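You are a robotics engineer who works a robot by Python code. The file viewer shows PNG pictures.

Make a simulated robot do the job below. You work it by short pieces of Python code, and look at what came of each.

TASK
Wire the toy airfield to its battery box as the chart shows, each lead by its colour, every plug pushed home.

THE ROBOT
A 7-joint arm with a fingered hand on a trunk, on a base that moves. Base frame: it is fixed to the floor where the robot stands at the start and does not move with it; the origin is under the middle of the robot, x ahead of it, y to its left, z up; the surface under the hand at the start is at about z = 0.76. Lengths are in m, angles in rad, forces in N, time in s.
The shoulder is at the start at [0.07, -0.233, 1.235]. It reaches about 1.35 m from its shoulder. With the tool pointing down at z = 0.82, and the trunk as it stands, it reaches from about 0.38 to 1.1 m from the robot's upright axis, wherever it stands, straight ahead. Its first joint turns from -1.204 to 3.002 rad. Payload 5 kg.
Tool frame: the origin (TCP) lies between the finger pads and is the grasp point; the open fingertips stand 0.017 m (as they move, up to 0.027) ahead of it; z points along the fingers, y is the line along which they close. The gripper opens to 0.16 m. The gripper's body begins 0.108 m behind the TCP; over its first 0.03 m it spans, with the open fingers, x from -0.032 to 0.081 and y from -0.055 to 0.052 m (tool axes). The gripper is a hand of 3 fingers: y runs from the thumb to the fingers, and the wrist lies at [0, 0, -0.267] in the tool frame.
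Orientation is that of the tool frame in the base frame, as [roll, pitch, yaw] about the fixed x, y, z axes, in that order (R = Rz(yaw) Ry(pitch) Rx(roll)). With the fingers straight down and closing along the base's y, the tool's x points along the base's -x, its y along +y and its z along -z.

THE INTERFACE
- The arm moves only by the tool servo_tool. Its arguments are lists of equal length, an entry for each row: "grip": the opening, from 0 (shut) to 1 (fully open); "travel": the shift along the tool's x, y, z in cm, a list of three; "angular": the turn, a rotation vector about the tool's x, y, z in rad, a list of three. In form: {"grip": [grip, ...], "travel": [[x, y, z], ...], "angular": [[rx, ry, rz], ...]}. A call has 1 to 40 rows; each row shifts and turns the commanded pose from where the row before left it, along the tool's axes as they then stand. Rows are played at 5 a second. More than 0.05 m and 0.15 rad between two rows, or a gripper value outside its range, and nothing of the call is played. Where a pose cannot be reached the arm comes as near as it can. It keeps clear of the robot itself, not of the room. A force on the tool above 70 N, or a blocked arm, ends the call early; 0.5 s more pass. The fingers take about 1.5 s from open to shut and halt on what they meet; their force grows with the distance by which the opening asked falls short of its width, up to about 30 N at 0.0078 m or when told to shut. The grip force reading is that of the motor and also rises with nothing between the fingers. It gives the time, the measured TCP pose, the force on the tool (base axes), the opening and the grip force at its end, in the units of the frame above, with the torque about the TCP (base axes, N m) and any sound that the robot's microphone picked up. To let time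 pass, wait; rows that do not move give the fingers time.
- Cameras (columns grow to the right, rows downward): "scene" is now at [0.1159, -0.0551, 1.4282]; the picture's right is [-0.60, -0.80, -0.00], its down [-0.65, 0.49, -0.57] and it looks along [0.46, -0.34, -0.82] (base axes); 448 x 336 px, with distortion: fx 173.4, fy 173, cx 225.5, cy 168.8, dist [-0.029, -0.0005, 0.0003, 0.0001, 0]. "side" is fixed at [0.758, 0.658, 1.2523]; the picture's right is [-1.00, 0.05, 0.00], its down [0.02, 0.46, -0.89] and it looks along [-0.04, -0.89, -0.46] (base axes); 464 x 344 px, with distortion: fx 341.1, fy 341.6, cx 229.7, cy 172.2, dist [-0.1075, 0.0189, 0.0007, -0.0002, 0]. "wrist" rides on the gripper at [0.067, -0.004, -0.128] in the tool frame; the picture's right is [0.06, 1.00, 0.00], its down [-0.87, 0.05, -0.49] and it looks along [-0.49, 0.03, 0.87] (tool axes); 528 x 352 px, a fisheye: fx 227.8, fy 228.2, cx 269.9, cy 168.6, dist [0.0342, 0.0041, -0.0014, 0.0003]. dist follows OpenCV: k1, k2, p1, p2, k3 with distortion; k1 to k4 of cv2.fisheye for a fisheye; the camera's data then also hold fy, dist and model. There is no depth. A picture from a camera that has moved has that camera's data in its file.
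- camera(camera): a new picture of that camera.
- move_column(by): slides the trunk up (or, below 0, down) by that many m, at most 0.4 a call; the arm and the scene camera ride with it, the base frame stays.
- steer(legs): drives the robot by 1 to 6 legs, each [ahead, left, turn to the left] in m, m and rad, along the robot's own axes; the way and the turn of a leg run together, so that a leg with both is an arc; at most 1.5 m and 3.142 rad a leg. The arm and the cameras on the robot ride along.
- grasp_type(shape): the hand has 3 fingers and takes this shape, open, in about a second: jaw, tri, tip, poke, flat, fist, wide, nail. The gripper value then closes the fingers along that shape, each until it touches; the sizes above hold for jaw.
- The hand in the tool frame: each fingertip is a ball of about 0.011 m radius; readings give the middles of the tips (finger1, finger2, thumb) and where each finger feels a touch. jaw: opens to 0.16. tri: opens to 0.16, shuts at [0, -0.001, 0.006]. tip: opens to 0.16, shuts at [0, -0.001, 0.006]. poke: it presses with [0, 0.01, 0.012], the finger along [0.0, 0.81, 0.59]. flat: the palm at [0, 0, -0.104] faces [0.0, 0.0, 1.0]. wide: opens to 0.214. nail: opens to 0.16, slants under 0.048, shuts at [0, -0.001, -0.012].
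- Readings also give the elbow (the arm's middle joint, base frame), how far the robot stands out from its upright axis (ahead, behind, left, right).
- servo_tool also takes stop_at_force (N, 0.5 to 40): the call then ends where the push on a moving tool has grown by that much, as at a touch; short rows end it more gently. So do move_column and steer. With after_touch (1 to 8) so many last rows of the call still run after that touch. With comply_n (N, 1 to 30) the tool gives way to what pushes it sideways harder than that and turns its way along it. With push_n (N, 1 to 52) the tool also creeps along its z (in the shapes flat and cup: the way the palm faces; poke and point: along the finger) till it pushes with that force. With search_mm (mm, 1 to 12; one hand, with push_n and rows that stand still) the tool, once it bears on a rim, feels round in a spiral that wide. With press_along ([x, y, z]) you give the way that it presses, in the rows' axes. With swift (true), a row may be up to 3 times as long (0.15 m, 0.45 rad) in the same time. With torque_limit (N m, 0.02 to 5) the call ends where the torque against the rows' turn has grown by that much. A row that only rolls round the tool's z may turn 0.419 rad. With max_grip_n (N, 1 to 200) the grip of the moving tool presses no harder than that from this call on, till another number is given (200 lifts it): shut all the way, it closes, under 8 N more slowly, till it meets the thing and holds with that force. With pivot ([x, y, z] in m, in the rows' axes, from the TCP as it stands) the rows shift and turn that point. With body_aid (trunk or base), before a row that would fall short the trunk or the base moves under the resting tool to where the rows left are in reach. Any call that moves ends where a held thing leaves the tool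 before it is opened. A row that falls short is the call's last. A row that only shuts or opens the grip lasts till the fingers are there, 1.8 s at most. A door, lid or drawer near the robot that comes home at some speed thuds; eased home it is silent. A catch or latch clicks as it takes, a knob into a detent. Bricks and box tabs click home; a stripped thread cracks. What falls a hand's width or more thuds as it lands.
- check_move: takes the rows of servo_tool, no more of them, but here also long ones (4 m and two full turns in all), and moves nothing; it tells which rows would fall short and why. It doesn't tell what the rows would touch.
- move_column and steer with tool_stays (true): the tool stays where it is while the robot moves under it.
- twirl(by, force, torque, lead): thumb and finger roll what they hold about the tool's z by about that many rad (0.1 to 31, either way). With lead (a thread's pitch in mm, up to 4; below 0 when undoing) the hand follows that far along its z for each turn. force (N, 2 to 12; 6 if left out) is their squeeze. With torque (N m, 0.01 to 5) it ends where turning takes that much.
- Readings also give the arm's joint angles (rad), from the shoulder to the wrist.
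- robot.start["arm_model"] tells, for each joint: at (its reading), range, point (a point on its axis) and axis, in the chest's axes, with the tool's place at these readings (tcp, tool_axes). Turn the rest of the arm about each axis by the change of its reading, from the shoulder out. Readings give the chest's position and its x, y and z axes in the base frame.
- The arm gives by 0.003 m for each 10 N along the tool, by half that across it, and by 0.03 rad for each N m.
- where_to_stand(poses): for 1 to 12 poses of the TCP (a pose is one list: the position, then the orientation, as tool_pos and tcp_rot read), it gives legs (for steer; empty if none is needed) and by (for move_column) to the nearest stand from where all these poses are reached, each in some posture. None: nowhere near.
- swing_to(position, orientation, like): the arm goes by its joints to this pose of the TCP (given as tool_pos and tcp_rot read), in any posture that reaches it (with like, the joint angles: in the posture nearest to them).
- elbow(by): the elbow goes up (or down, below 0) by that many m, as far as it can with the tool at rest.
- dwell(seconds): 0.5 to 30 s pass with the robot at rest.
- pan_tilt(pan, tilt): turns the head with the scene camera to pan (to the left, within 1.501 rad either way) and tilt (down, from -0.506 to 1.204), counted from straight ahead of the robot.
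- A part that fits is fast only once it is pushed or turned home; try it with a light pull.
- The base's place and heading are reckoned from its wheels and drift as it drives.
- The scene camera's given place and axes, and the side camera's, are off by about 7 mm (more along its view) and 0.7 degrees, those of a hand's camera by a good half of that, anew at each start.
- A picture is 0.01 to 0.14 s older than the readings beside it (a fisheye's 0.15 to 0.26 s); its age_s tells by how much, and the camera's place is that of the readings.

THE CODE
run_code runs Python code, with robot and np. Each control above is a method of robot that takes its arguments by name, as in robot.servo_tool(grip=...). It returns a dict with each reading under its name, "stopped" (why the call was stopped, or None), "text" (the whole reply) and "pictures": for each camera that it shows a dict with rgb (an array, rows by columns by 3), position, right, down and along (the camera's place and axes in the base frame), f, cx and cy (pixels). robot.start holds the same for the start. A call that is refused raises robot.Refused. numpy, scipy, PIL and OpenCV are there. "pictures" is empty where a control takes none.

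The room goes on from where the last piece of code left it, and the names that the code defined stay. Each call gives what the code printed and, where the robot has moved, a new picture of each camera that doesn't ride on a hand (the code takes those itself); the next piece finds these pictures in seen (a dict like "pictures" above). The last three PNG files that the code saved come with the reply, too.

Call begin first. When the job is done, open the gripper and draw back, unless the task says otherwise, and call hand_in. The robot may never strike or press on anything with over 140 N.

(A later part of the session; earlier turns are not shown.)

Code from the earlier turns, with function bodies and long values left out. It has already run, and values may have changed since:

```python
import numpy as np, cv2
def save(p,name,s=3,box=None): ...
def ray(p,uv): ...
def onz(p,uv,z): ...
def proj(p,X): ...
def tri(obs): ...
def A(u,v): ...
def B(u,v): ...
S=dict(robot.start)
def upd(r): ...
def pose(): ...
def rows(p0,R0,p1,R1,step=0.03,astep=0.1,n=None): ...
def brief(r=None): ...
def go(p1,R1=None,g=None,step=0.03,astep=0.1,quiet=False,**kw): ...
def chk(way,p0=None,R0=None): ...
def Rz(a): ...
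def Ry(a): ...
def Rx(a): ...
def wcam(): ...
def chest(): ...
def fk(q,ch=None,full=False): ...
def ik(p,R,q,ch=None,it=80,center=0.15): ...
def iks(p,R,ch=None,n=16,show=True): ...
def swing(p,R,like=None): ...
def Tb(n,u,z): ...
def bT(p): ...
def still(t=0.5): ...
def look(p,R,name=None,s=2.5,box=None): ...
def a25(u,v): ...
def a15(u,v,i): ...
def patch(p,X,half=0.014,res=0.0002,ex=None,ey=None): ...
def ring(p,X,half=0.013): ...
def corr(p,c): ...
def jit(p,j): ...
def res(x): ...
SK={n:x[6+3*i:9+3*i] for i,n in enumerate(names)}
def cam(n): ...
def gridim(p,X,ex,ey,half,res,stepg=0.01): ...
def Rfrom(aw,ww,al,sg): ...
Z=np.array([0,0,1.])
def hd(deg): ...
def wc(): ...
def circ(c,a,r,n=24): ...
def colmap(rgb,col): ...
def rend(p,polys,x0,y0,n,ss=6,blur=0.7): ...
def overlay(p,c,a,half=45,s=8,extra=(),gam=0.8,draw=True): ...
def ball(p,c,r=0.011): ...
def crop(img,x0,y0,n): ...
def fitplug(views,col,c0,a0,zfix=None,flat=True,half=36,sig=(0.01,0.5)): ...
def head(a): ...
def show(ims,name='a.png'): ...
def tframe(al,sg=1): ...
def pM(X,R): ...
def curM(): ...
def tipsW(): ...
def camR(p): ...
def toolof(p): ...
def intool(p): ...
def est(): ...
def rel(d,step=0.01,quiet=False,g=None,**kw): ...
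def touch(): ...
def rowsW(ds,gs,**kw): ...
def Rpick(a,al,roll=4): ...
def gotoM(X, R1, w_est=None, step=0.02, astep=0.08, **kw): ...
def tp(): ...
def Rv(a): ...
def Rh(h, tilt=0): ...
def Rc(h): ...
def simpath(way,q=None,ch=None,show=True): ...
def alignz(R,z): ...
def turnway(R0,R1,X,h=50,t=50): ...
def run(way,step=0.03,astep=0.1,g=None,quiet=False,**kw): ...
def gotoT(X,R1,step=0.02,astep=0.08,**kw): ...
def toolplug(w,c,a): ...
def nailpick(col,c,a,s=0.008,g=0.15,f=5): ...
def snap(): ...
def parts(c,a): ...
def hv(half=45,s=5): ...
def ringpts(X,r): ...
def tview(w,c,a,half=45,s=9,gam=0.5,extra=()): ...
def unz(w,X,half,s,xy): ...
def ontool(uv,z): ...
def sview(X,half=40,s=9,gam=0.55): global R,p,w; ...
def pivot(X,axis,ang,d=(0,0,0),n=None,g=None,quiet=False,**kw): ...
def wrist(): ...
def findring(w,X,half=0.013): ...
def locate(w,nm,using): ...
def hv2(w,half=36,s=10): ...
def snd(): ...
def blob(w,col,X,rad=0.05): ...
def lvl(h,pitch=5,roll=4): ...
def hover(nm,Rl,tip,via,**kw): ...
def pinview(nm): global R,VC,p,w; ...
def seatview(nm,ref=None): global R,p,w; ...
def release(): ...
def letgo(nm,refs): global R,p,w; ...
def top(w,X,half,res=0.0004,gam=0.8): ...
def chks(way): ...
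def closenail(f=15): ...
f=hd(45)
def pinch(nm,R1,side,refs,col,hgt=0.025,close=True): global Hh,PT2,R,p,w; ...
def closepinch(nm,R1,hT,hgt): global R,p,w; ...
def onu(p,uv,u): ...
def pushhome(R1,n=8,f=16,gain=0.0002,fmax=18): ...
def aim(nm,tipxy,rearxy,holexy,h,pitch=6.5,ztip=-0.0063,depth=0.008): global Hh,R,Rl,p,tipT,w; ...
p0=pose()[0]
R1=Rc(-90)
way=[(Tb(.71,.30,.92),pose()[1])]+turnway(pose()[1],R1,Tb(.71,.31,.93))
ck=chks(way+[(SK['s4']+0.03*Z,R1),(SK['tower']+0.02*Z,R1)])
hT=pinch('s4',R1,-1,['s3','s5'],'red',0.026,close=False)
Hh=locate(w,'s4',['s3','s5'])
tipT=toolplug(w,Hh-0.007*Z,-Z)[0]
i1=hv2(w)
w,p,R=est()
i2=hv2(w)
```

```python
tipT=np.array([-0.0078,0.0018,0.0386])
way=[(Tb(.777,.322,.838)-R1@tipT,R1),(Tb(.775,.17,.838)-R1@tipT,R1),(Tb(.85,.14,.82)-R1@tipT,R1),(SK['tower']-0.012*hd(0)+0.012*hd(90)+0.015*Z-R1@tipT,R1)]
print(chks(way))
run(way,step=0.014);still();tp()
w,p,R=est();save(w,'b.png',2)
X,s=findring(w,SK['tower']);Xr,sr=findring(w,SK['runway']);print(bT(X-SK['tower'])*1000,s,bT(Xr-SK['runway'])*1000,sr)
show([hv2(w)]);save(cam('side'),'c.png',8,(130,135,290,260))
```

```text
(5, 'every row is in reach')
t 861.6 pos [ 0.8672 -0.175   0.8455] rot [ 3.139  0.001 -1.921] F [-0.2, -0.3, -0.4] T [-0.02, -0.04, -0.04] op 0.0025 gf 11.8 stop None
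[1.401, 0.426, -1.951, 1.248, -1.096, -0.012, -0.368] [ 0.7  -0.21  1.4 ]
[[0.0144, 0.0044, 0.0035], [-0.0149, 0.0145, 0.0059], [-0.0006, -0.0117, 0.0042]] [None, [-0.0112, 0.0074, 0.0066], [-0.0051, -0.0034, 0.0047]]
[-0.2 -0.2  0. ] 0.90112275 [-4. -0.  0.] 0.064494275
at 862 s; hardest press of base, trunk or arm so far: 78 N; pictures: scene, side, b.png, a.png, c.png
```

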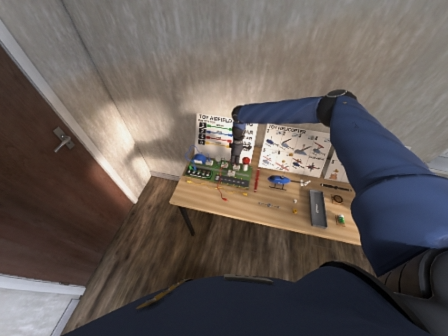

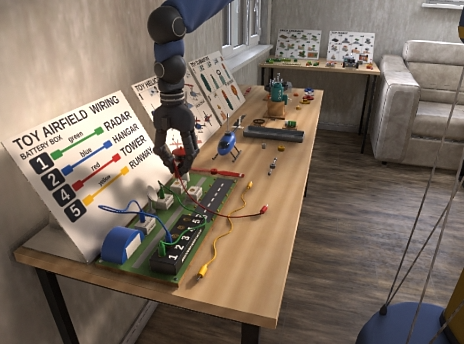

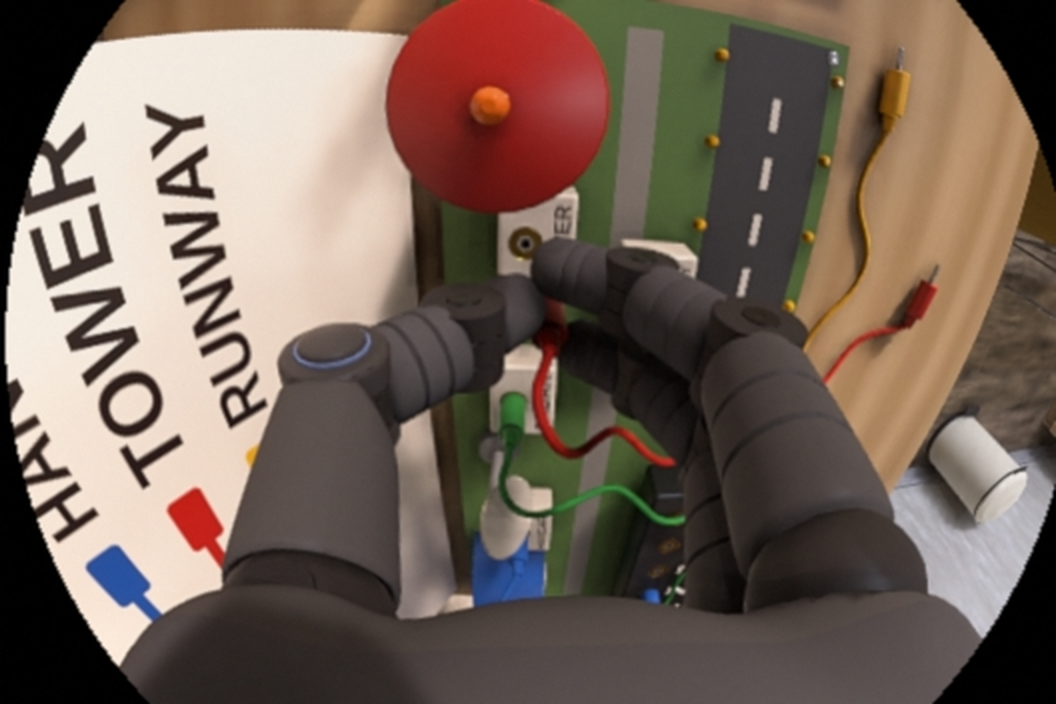

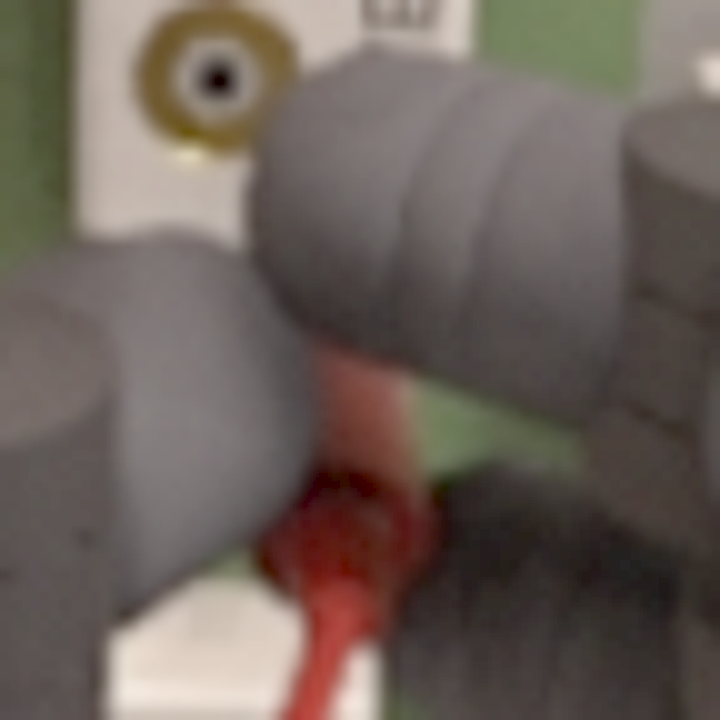

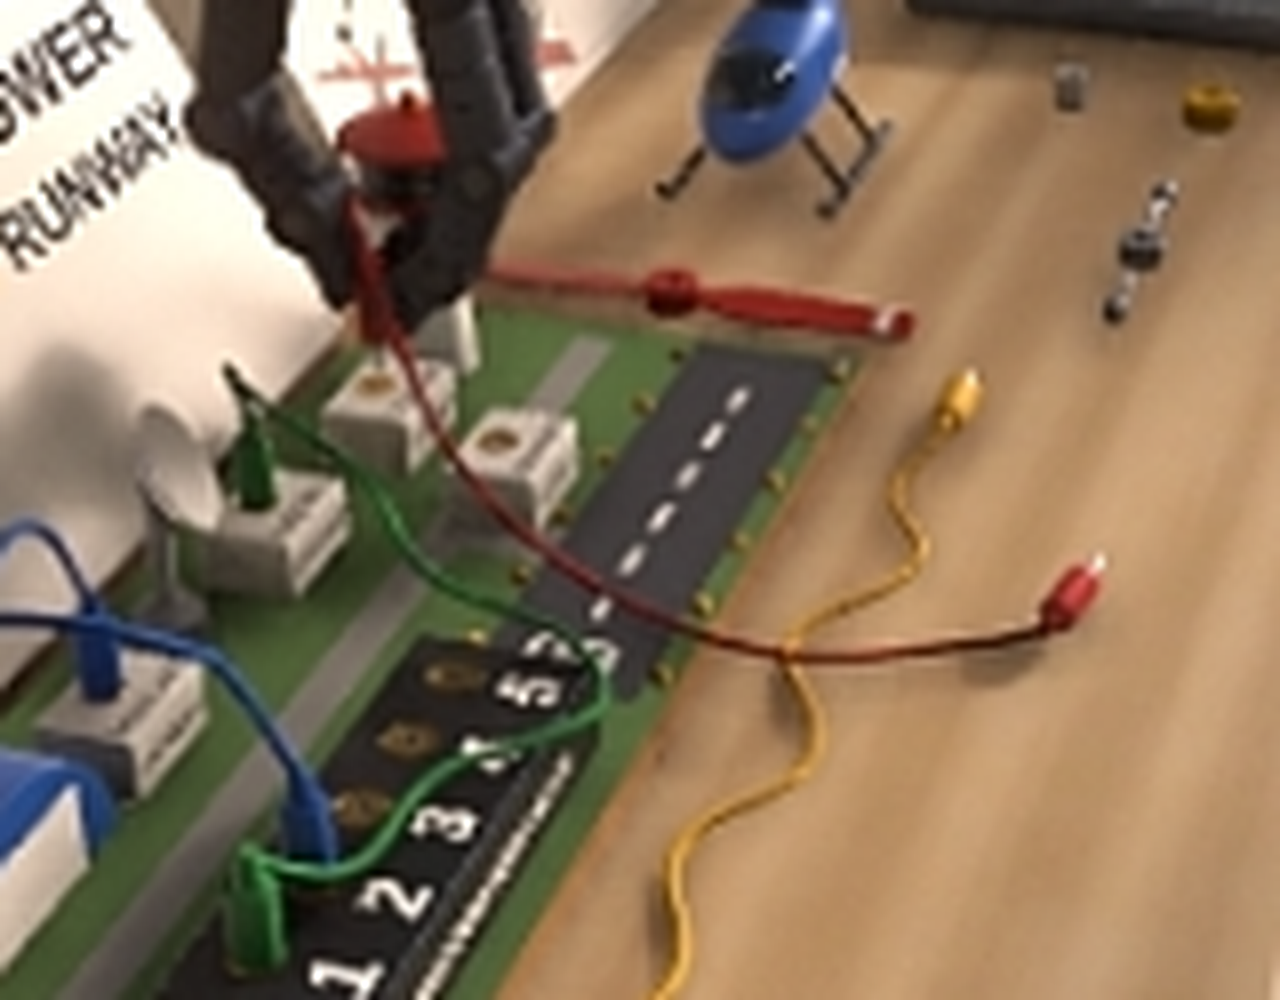

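```python
pw,Rw=toolof(w);Hh=X;print('tip-hole',bT(pw+Rw@tipT-Hh)*1000)
d=Hh+0.004*Z-(pw+Rw@tipT)
rel(d,step=0.006,quiet=True);still()
w,p,R=est();i1=hv2(w);sd0=cam('side');z0=pose()[0][2]
rel(-0.012*Z,step=0.0012,stop_at_force=3.5);tp();print('down',(z0-pose()[0][2])*1000)
still();print(R1.T@np.array(S['mean force']))
w,p,R=est();show([i1,hv2(w)]);save(sd0,'b.png',14,(150,155,210,205));save(cam('side'),'c.png',14,(150,155,210,205))
```

```text
tip-hole [-9.5594 14.5611 13.5914]
t 866.7 pos [ 0.8697 -0.1922  0.8282] rot [ 3.141 -0.001 -1.923] F [0.6, 0.1, 0.0] T [-0.02, -0.02, 0.01] op 0.0029 gf 12.2 stop stopped in row 11: the force on the tool changed by as much as was asked; the commanded pose now lies on the row's line, as far along as the tool got
[[0.0144, 0.0044, 0.0035], [-0.0149, 0.0145, 0.0059], [-0.0006, -0.0117, 0.0042]] [None, [-0.0101, 0.0068, 0.0061], [-0.0047, -0.0047, 0.005]]
down 8.899999999999908
[-0.0516 -1.1944  0.04  ]
at 867 s; hardest press of base, trunk or arm so far: 78 N; pictures: scene, side, a.png, b.png, c.png
```

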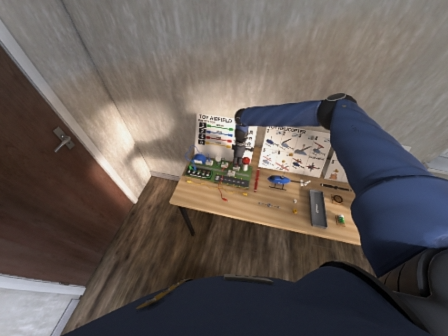

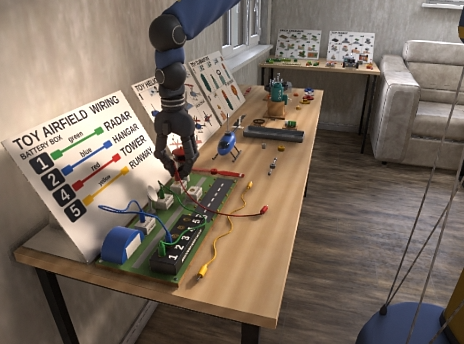

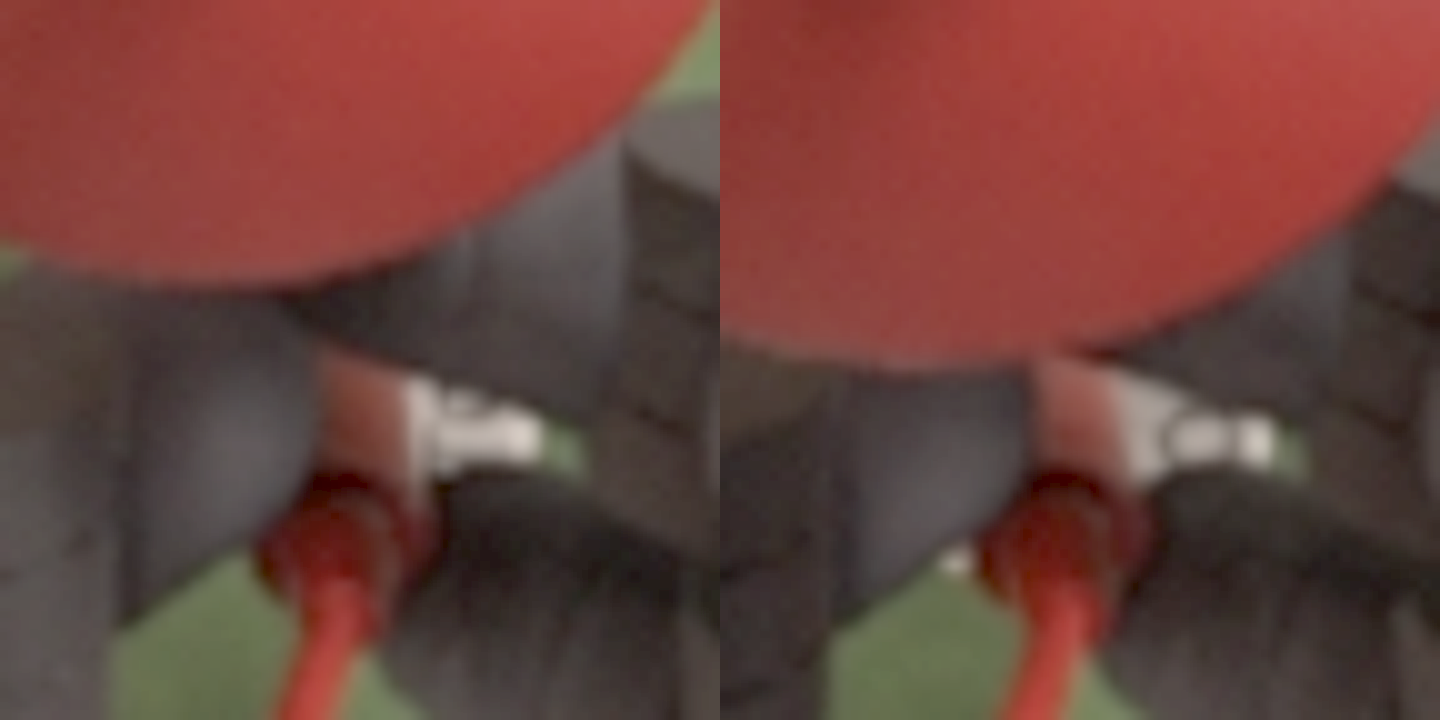

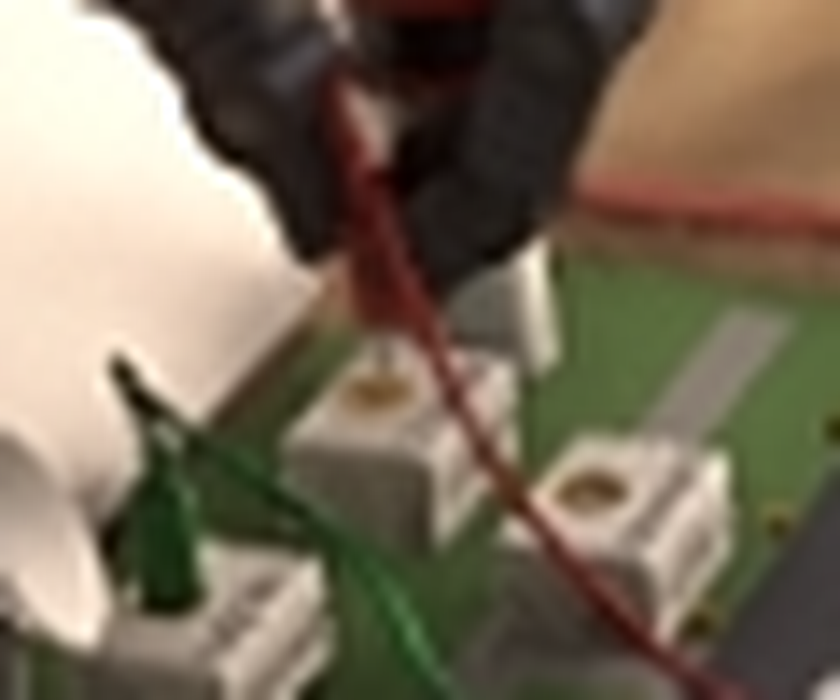

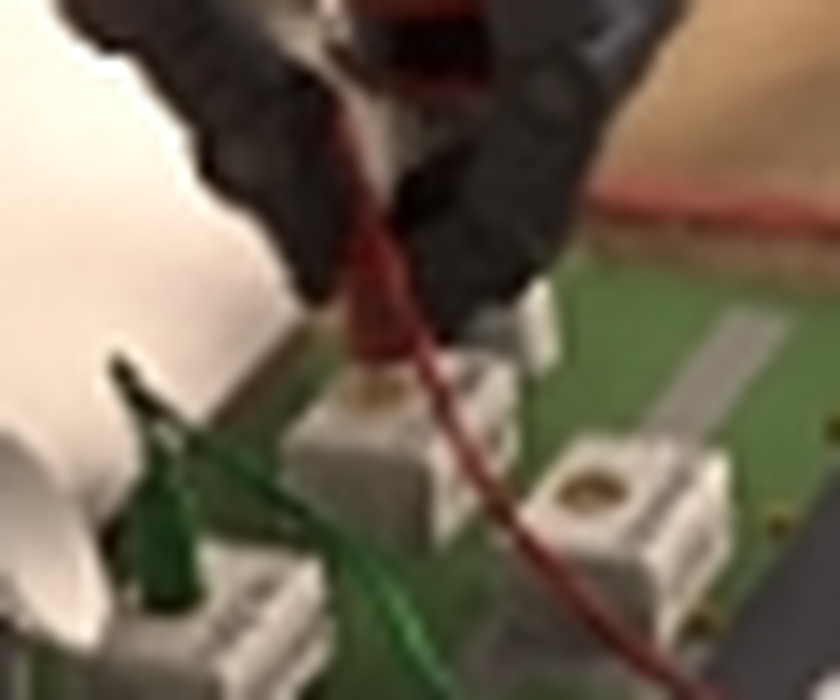

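```python
ok=pushhome(R1,n=9,f=22);print(ok);tp()
w,p,R=est();print(bT(p));show([hv2(w)]);save(cam('side'),'c.png',14,(150,155,210,205))
```

```text
t 868.2 pos [ 0.8676 -0.1938  0.8279] rot [ 3.141  0.001 -1.923] F [0.6, 0.3, 3.1] T [0.05, 0.0, 0.01] op 0.0023 gf 21.7 stop None
   [-0.7665 -0.6149 -3.16  ] [] [None, [-0.0109, 0.0087, 0.0063], [-0.0038, -0.0045, 0.0038]]
t 869.3 pos [ 0.8692 -0.1932  0.826 ] rot [ 3.141  0.001 -1.923] F [-0.1, 0.1, 2.0] T [0.04, -0.01, 0.01] op 0.0023 gf 22.9 stop None
   [-0.4896 -0.2049 -2.4   ] [] [None, [-0.0112, 0.0082, 0.0061], [-0.0049, -0.0032, 0.004]]
t 870.4 pos [ 0.87   -0.1933  0.8256] rot [ 3.141  0.001 -1.923] F [0.7, -1.3, 5.7] T [0.04, -0.01, -0.02] op 0.0023 gf 21.6 stop None
   [-0.0713 -1.3362 -5.75  ] [] [None, [-0.0113, 0.007, 0.0067], [-0.0044, -0.0035, 0.0038]]
t 871.5 pos [ 0.871  -0.1932  0.8237] rot [ 3.14   0.003 -1.921] F [-1.1, 0.7, 8.1] T [0.08, 0.03, 0.04] op 0.0026 gf 21.9 stop None
   [-0.1365  0.6775 -7.37  ] [] [None, [-0.0103, 0.0078, 0.0067], [-0.0044, -0.0047, 0.0036]]
t 872.6 pos [ 0.8705 -0.1941  0.8218] rot [ 3.14   0.003 -1.923] F [-0.2, -0.9, 9.6] T [0.13, -0.02, 0.01] op 0.0024 gf 21.9 stop None
   [  0.3159  -0.5939 -10.    ] [] [None, [-0.0114, 0.0081, 0.0054], [-0.0038, -0.0043, 0.0036]]
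t 873.7 pos [ 0.869  -0.1938  0.8202] rot [ 3.14   0.003 -1.923] F [1.9, -0.7, 8.4] T [0.1, -0.01, 0.0] op 0.0026 gf 21.8 stop None
   [-0.1619 -1.2926 -9.85  ] [] [None, [-0.0111, 0.0071, 0.0061], [-0.0041, -0.0037, 0.0038]]
t 874.8 pos [ 0.871  -0.1942  0.817 ] rot [ 3.141  0.005 -1.921] F [1.0, 0.9, 9.6] T [0.15, 0.0, 0.0] op 0.0026 gf 21.5 stop None
   [-0.9494 -0.5909 -9.4   ] ['heard: snap'] [None, [-0.0124, 0.0086, 0.0058], [-0.0036, -0.0044, 0.004]]
t 875.9 pos [ 0.8711 -0.1943  0.8168] rot [ 3.141  0.005 -1.921] F [-0.2, 0.8, 11.3] T [0.08, 0.05, -0.02] op 0.0027 gf 21.8 stop None
   [ -0.6177  -0.0306 -11.04  ] []
True
[[0.0155, 0.0007, 0.0018], [-0.0149, 0.0145, 0.0059], [-0.0002, -0.0113, 0.004]] [None, [-0.0121, 0.0084, 0.0059], [-0.0038, -0.0035, 0.0042]]
[0.8862 0.116  0.8172]
at 876 s; hardest press of base, trunk or arm so far: 78 N; pictures: scene, side, a.png, c.png
```

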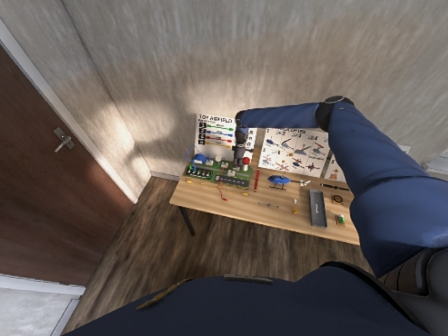

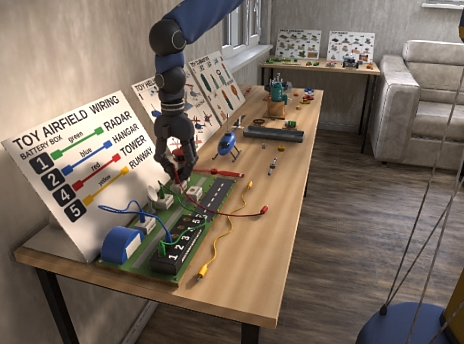

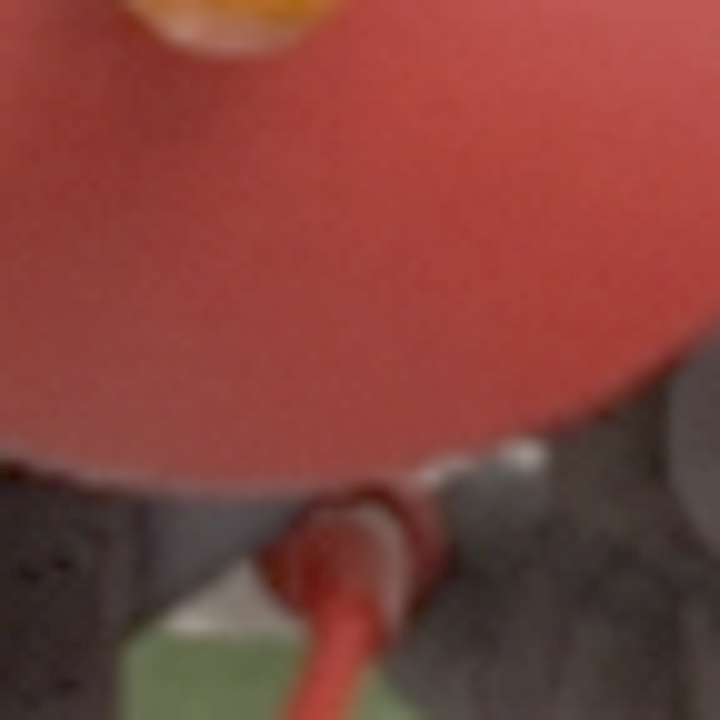

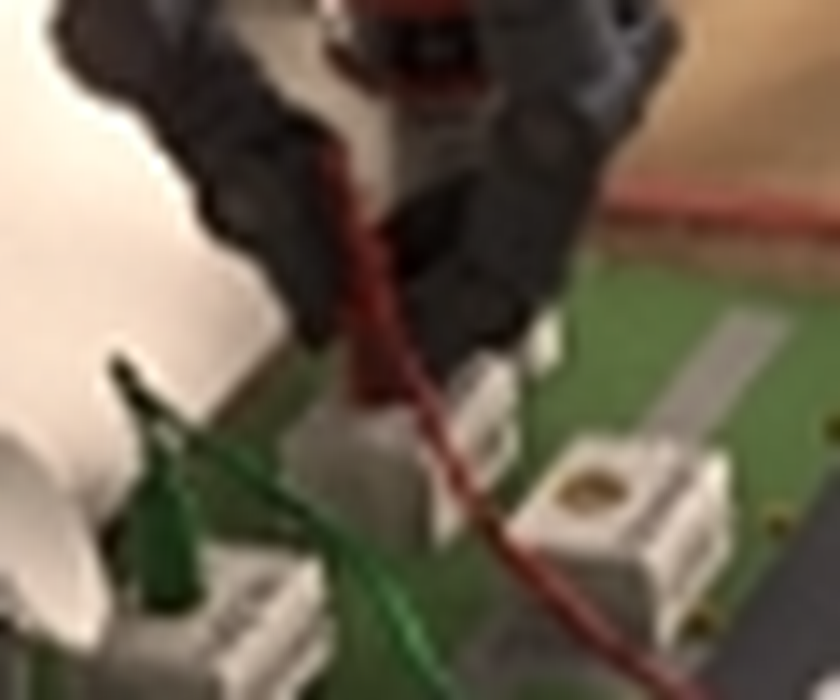

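```python
rowsW([0.001*Z]*2,[0]*2)
rowsW([0.001*Z]*3+[[0,0,0]]*3,[0,0,0.03,0.1,0.18,0.18]);tp();print(snd())
rel(0.018*Z+0.008*hd(90),step=0.006,stop_at_force=4,quiet=True)
rel(0.07*Z+0.006*hd(90),step=0.012,stop_at_force=4)
go(Tb(.83,.17,.92),quiet=True);still()
w,p,R=est();Hh=locate(w,'tower',['runway']);show([overlay(w,Hh+0.012*Z,-Z,half=40,s=9,gam=0.6,draw=d_) for d_ in (0,1)])
save(cam('side'),'c.png',7,(110,150,290,300));save(w,'b.png',2)
```

```text
t 876.4 pos [ 0.8711 -0.1941  0.8171] rot [-3.141  0.004 -1.924] F [0.8, -0.8, 7.4] T [0.08, 0.02, -0.02] op 0.0029 gf 21.9 stop None
t 878.5 pos [ 0.8709 -0.1933  0.8186] rot [-3.141 -0.001 -1.924] F [0.6, 0.4, 0.4] T [0.0, -0.01, 0.01] op 0.027 gf 0.0 stop None
[[0.0153, 0.0251, 0.006], [-0.0155, 0.0234, 0.0062], [-0.0004, -0.0257, 0.0048]] no touch
[]
t 882.9 pos [ 0.8753 -0.181   0.9053] rot [-3.141 -0.001 -1.924] F [-0.9, -0.5, 0.2] T [-0.04, -0.01, 0.0] op 0.027 gf 0.1 stop None
offset mm [-0.6  0.2  0. ] 1
at 884 s; hardest press of base, trunk or arm so far: 78 N; pictures: scene, side, a.png, c.png, b.png
```

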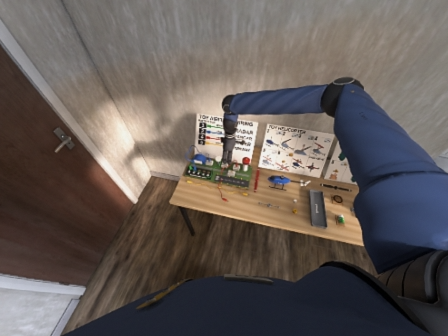

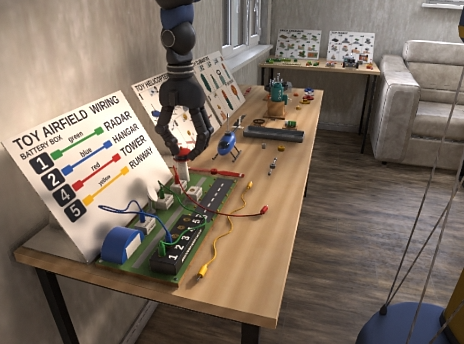

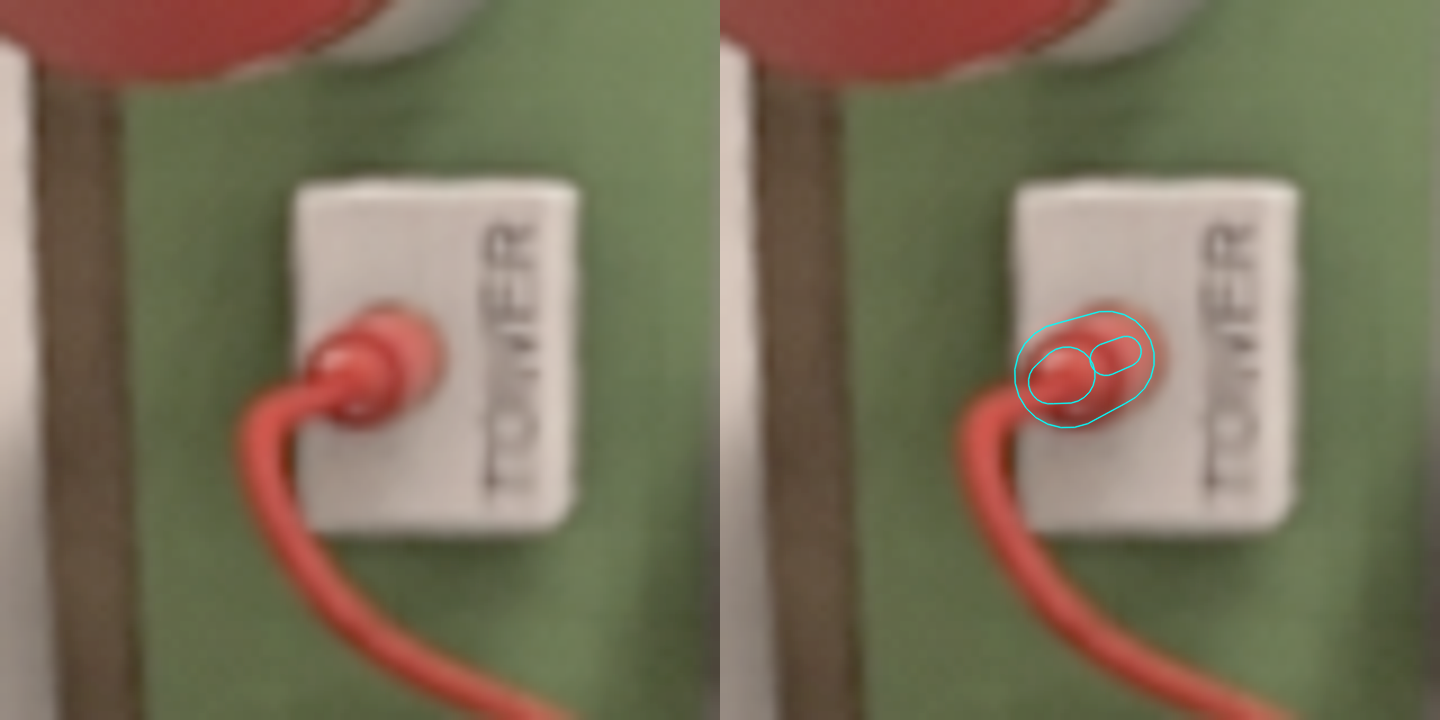

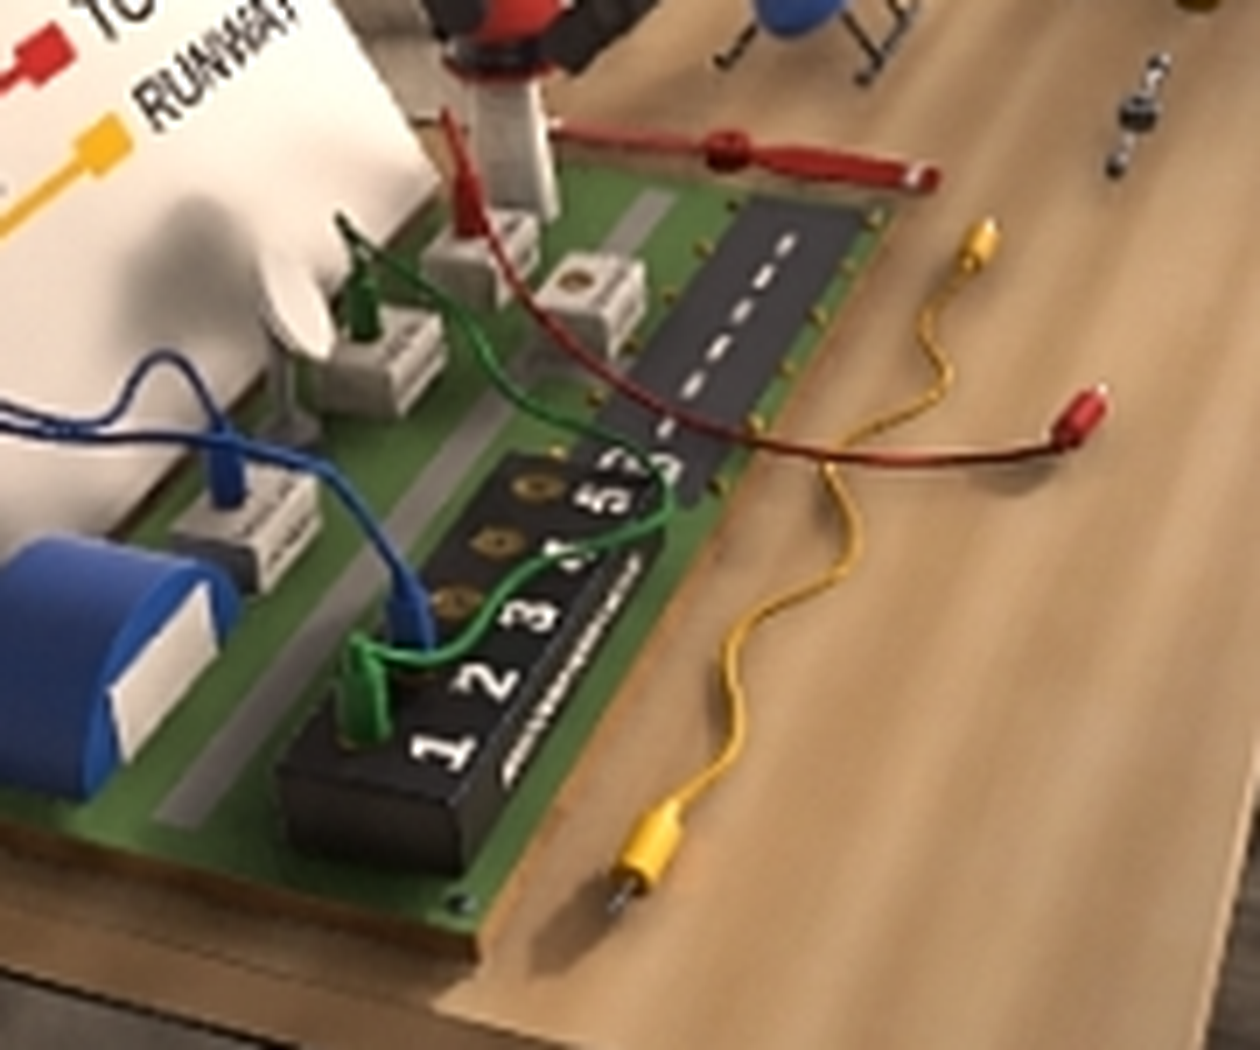

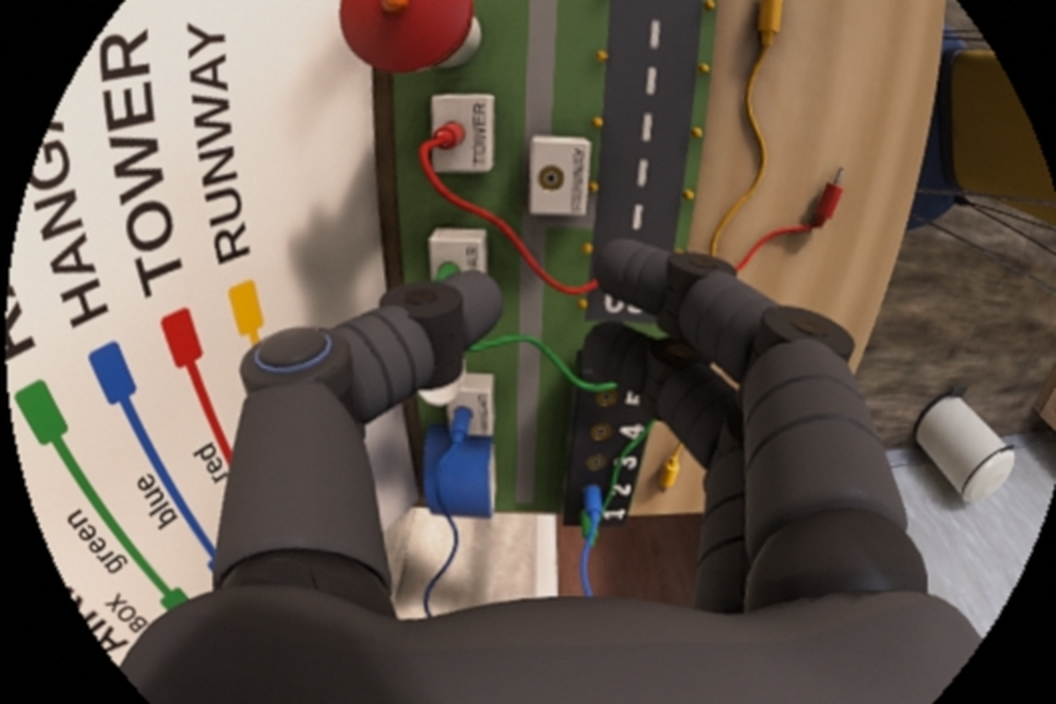

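```python
go(Tb(.64,.20,.92),quiet=True);go(Tb(.62,.19,.86),quiet=True);still()
w,p,R=est();c2,a2=blob(w,'red',Tb(.63,.15,.766),rad=0.03);c2,a2=fitplug([w],'red',c2,a2,zfix=0.766);print(bT(c2),head(a2))
show([overlay(w,c2,a2,half=40,s=9,gam=0.7),cv2.resize(top(w,Tb(.65,.17,.764),0.08),(720,720))])
save(w,'b.png',2)
```

```text
[0.6276 0.1445 0.766 ] -102.84564461845085
at 888 s; hardest press of base, trunk or arm so far: 78 N; pictures: scene, side, a.png, b.png
```

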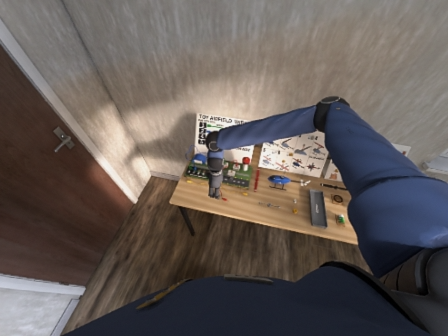

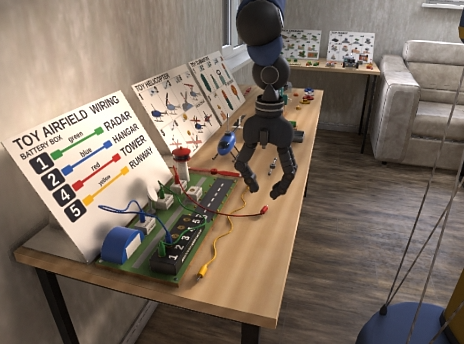

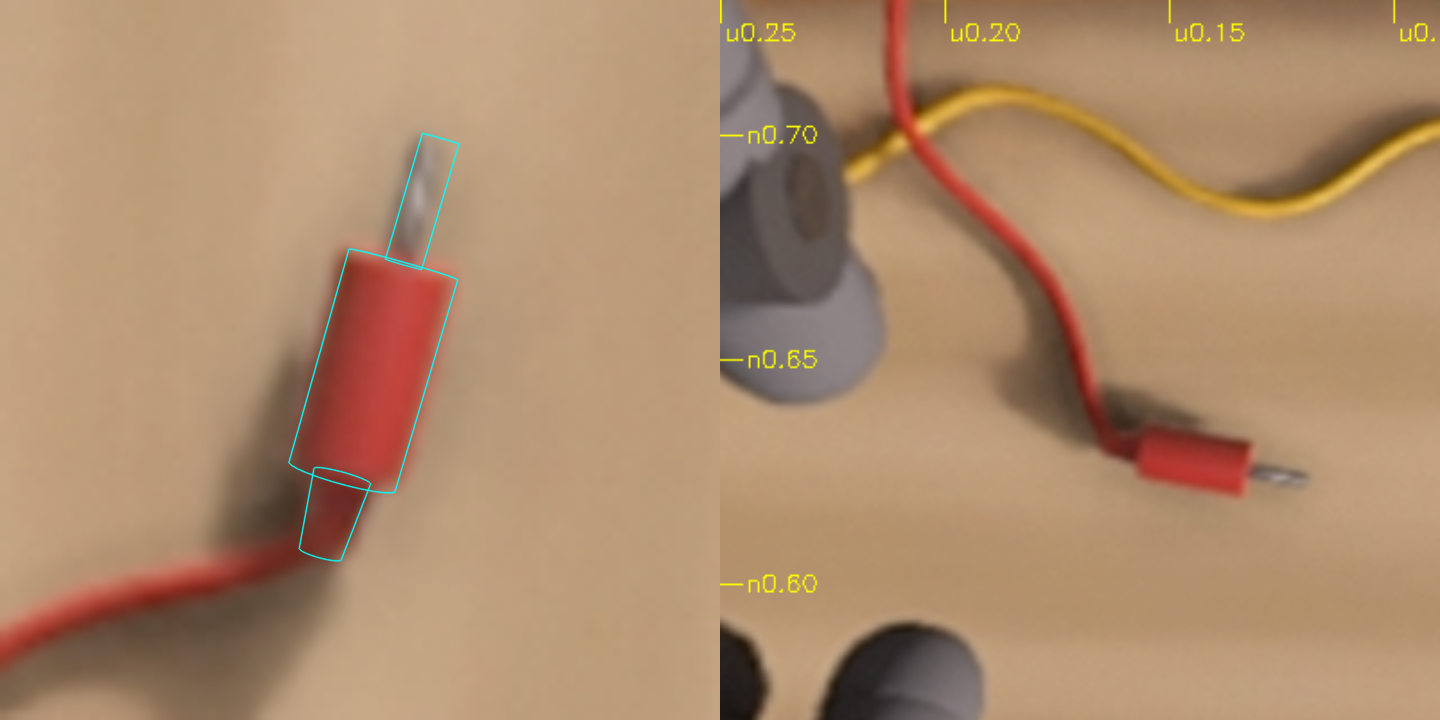

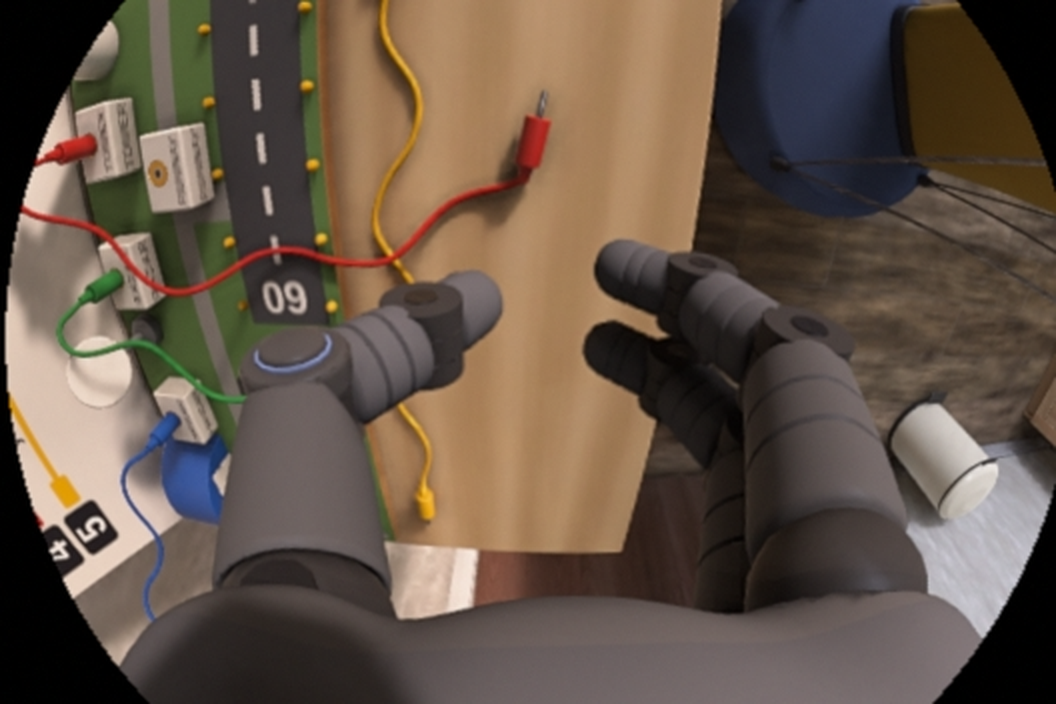

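```python
rowsW([[0,0,0]]*3,[0.45]*3);TH_=np.array(S['fingertips'][2]);print(TH_)
R1=Rc(-90)
X=Tb(.6455,.1295,.80)
gotoT(X-R1@TH_,R1,step=0.015,quiet=True);still()
gotoT(Tb(.6455,.1295,.7728)-R1@TH_,R1,step=0.004,stop_at_force=3,quiet=True);tp()
rel(0.02*hd(160),step=0.003,stop_at_force=4,quiet=True)
rel(-0.003*hd(160),quiet=True);rel(0.05*Z,step=0.015,quiet=True);go(Tb(.62,.19,.86),quiet=True);still()
w,p,R=est();c2,a2=blob(w,'red',Tb(.62,.15,.766),rad=0.03);c2,a2=fitplug([w],'red',c2,a2,zfix=0.766);print(bT(c2),head(a2))
show([overlay(w,c2,a2,half=40,s=9,gam=0.7),cv2.resize(top(w,Tb(.65,.17,.764),0.08),(720,720))])
```

```text
t 889.1 pos [ 0.6468 -0.0337  0.8607] rot [ 3.142 -0.001 -1.923] F [0.0, 0.2, 0.4] T [-0.02, 0.04, -0.02] op 0.0711 gf 0.1 stop None
[ 0.0001 -0.0482  0.0045]
t 893.4 pos [ 0.6052 -0.0811  0.7785] rot [ 3.138  0.001 -1.913] F [0.1, -0.4, 0.8] T [-0.03, 0.02, 0.01] op 0.0714 gf 0.0 stop stopped in row 7: the force on the tool changed by as much as was asked; the commanded pose now lies on the row's line, as far along as the tool got
[[0.0157, 0.0462, 0.0062], [-0.0149, 0.0464, 0.0063], [0.0001, -0.0482, 0.0045]] [[0.0156, 0.0464, 0.0188], [-0.015, 0.0466, 0.0193], None]
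[0.6128 0.1505 0.766 ] -120.63163513201043
at 899 s; hardest press of base, trunk or arm so far: 78 N; pictures: scene, side, a.png
```

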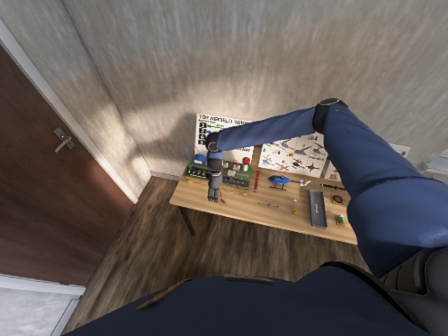

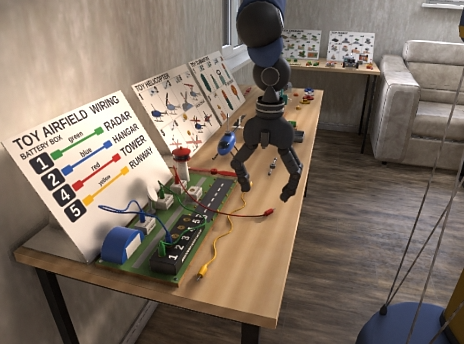

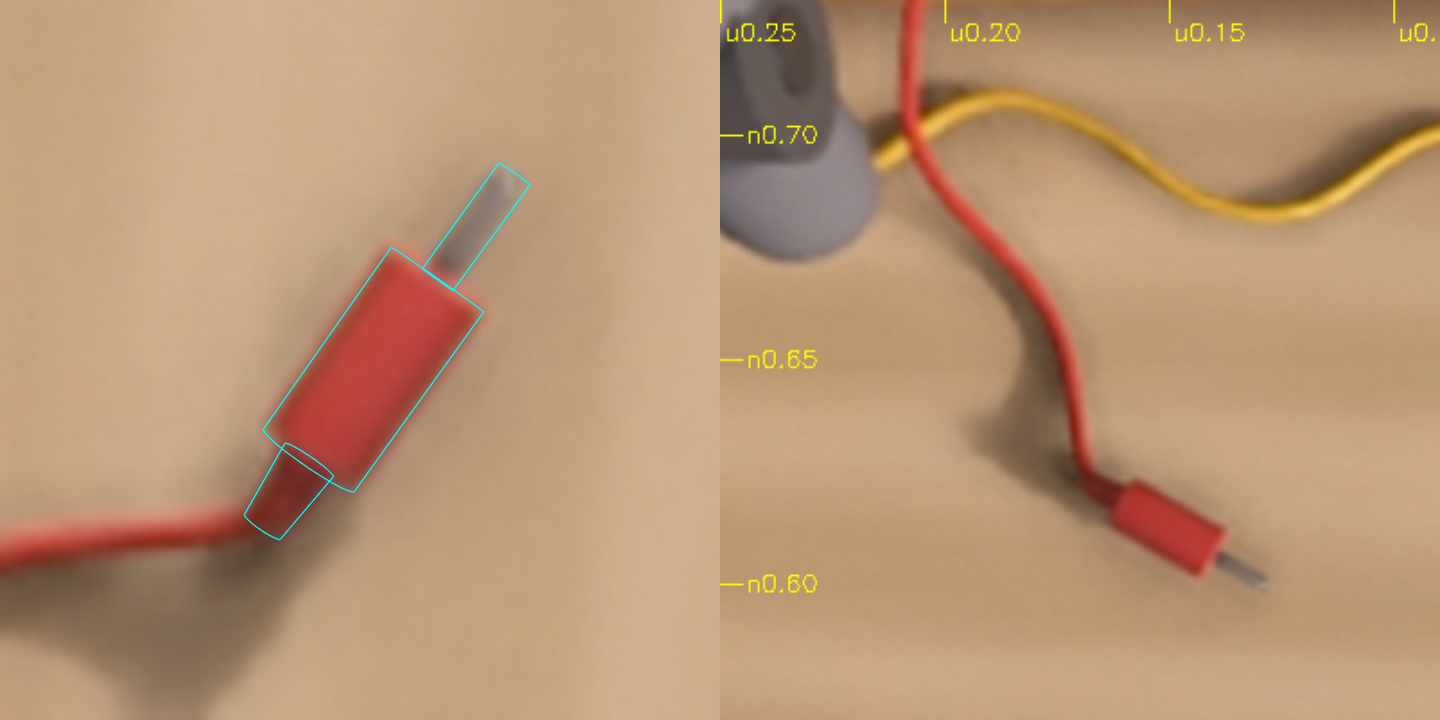

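```python
s_=hd(head(a2)+90);X=c2+a2*0.023+s_*0.015;X[2]=0.80
gotoT(X-R1@TH_,R1,step=0.015,quiet=True);still();X[2]=0.7742
gotoT(X-R1@TH_,R1,step=0.004,stop_at_force=3,quiet=True);tp()
rel(0.017*hd(138),step=0.003,stop_at_force=4,quiet=True)
rel(-0.003*hd(138),quiet=True);rel(0.05*Z,step=0.015,quiet=True);go(Tb(.61,.19,.86),quiet=True);still()
w,p,R=est();c2,a2=blob(w,'red',Tb(.607,.155,.766),rad=0.03);c2,a2=fitplug([w],'red',c2,a2,zfix=0.766);print(bT(c2),head(a2))
show([overlay(w,c2,a2,half=40,s=9,gam=0.7),cv2.resize(top(w,Tb(.63,.17,.764),0.08),(720,720))])
```

```text
[[0.015, 0.047, 0.0063], [-0.0148, 0.0464, 0.0064], [-0.0001, -0.0473, 0.0045]] no touch
[0.6065 0.1599 0.766 ] -132.989774081755
at 908 s; hardest press of base, trunk or arm so far: 78 N; pictures: scene, side, a.png
```

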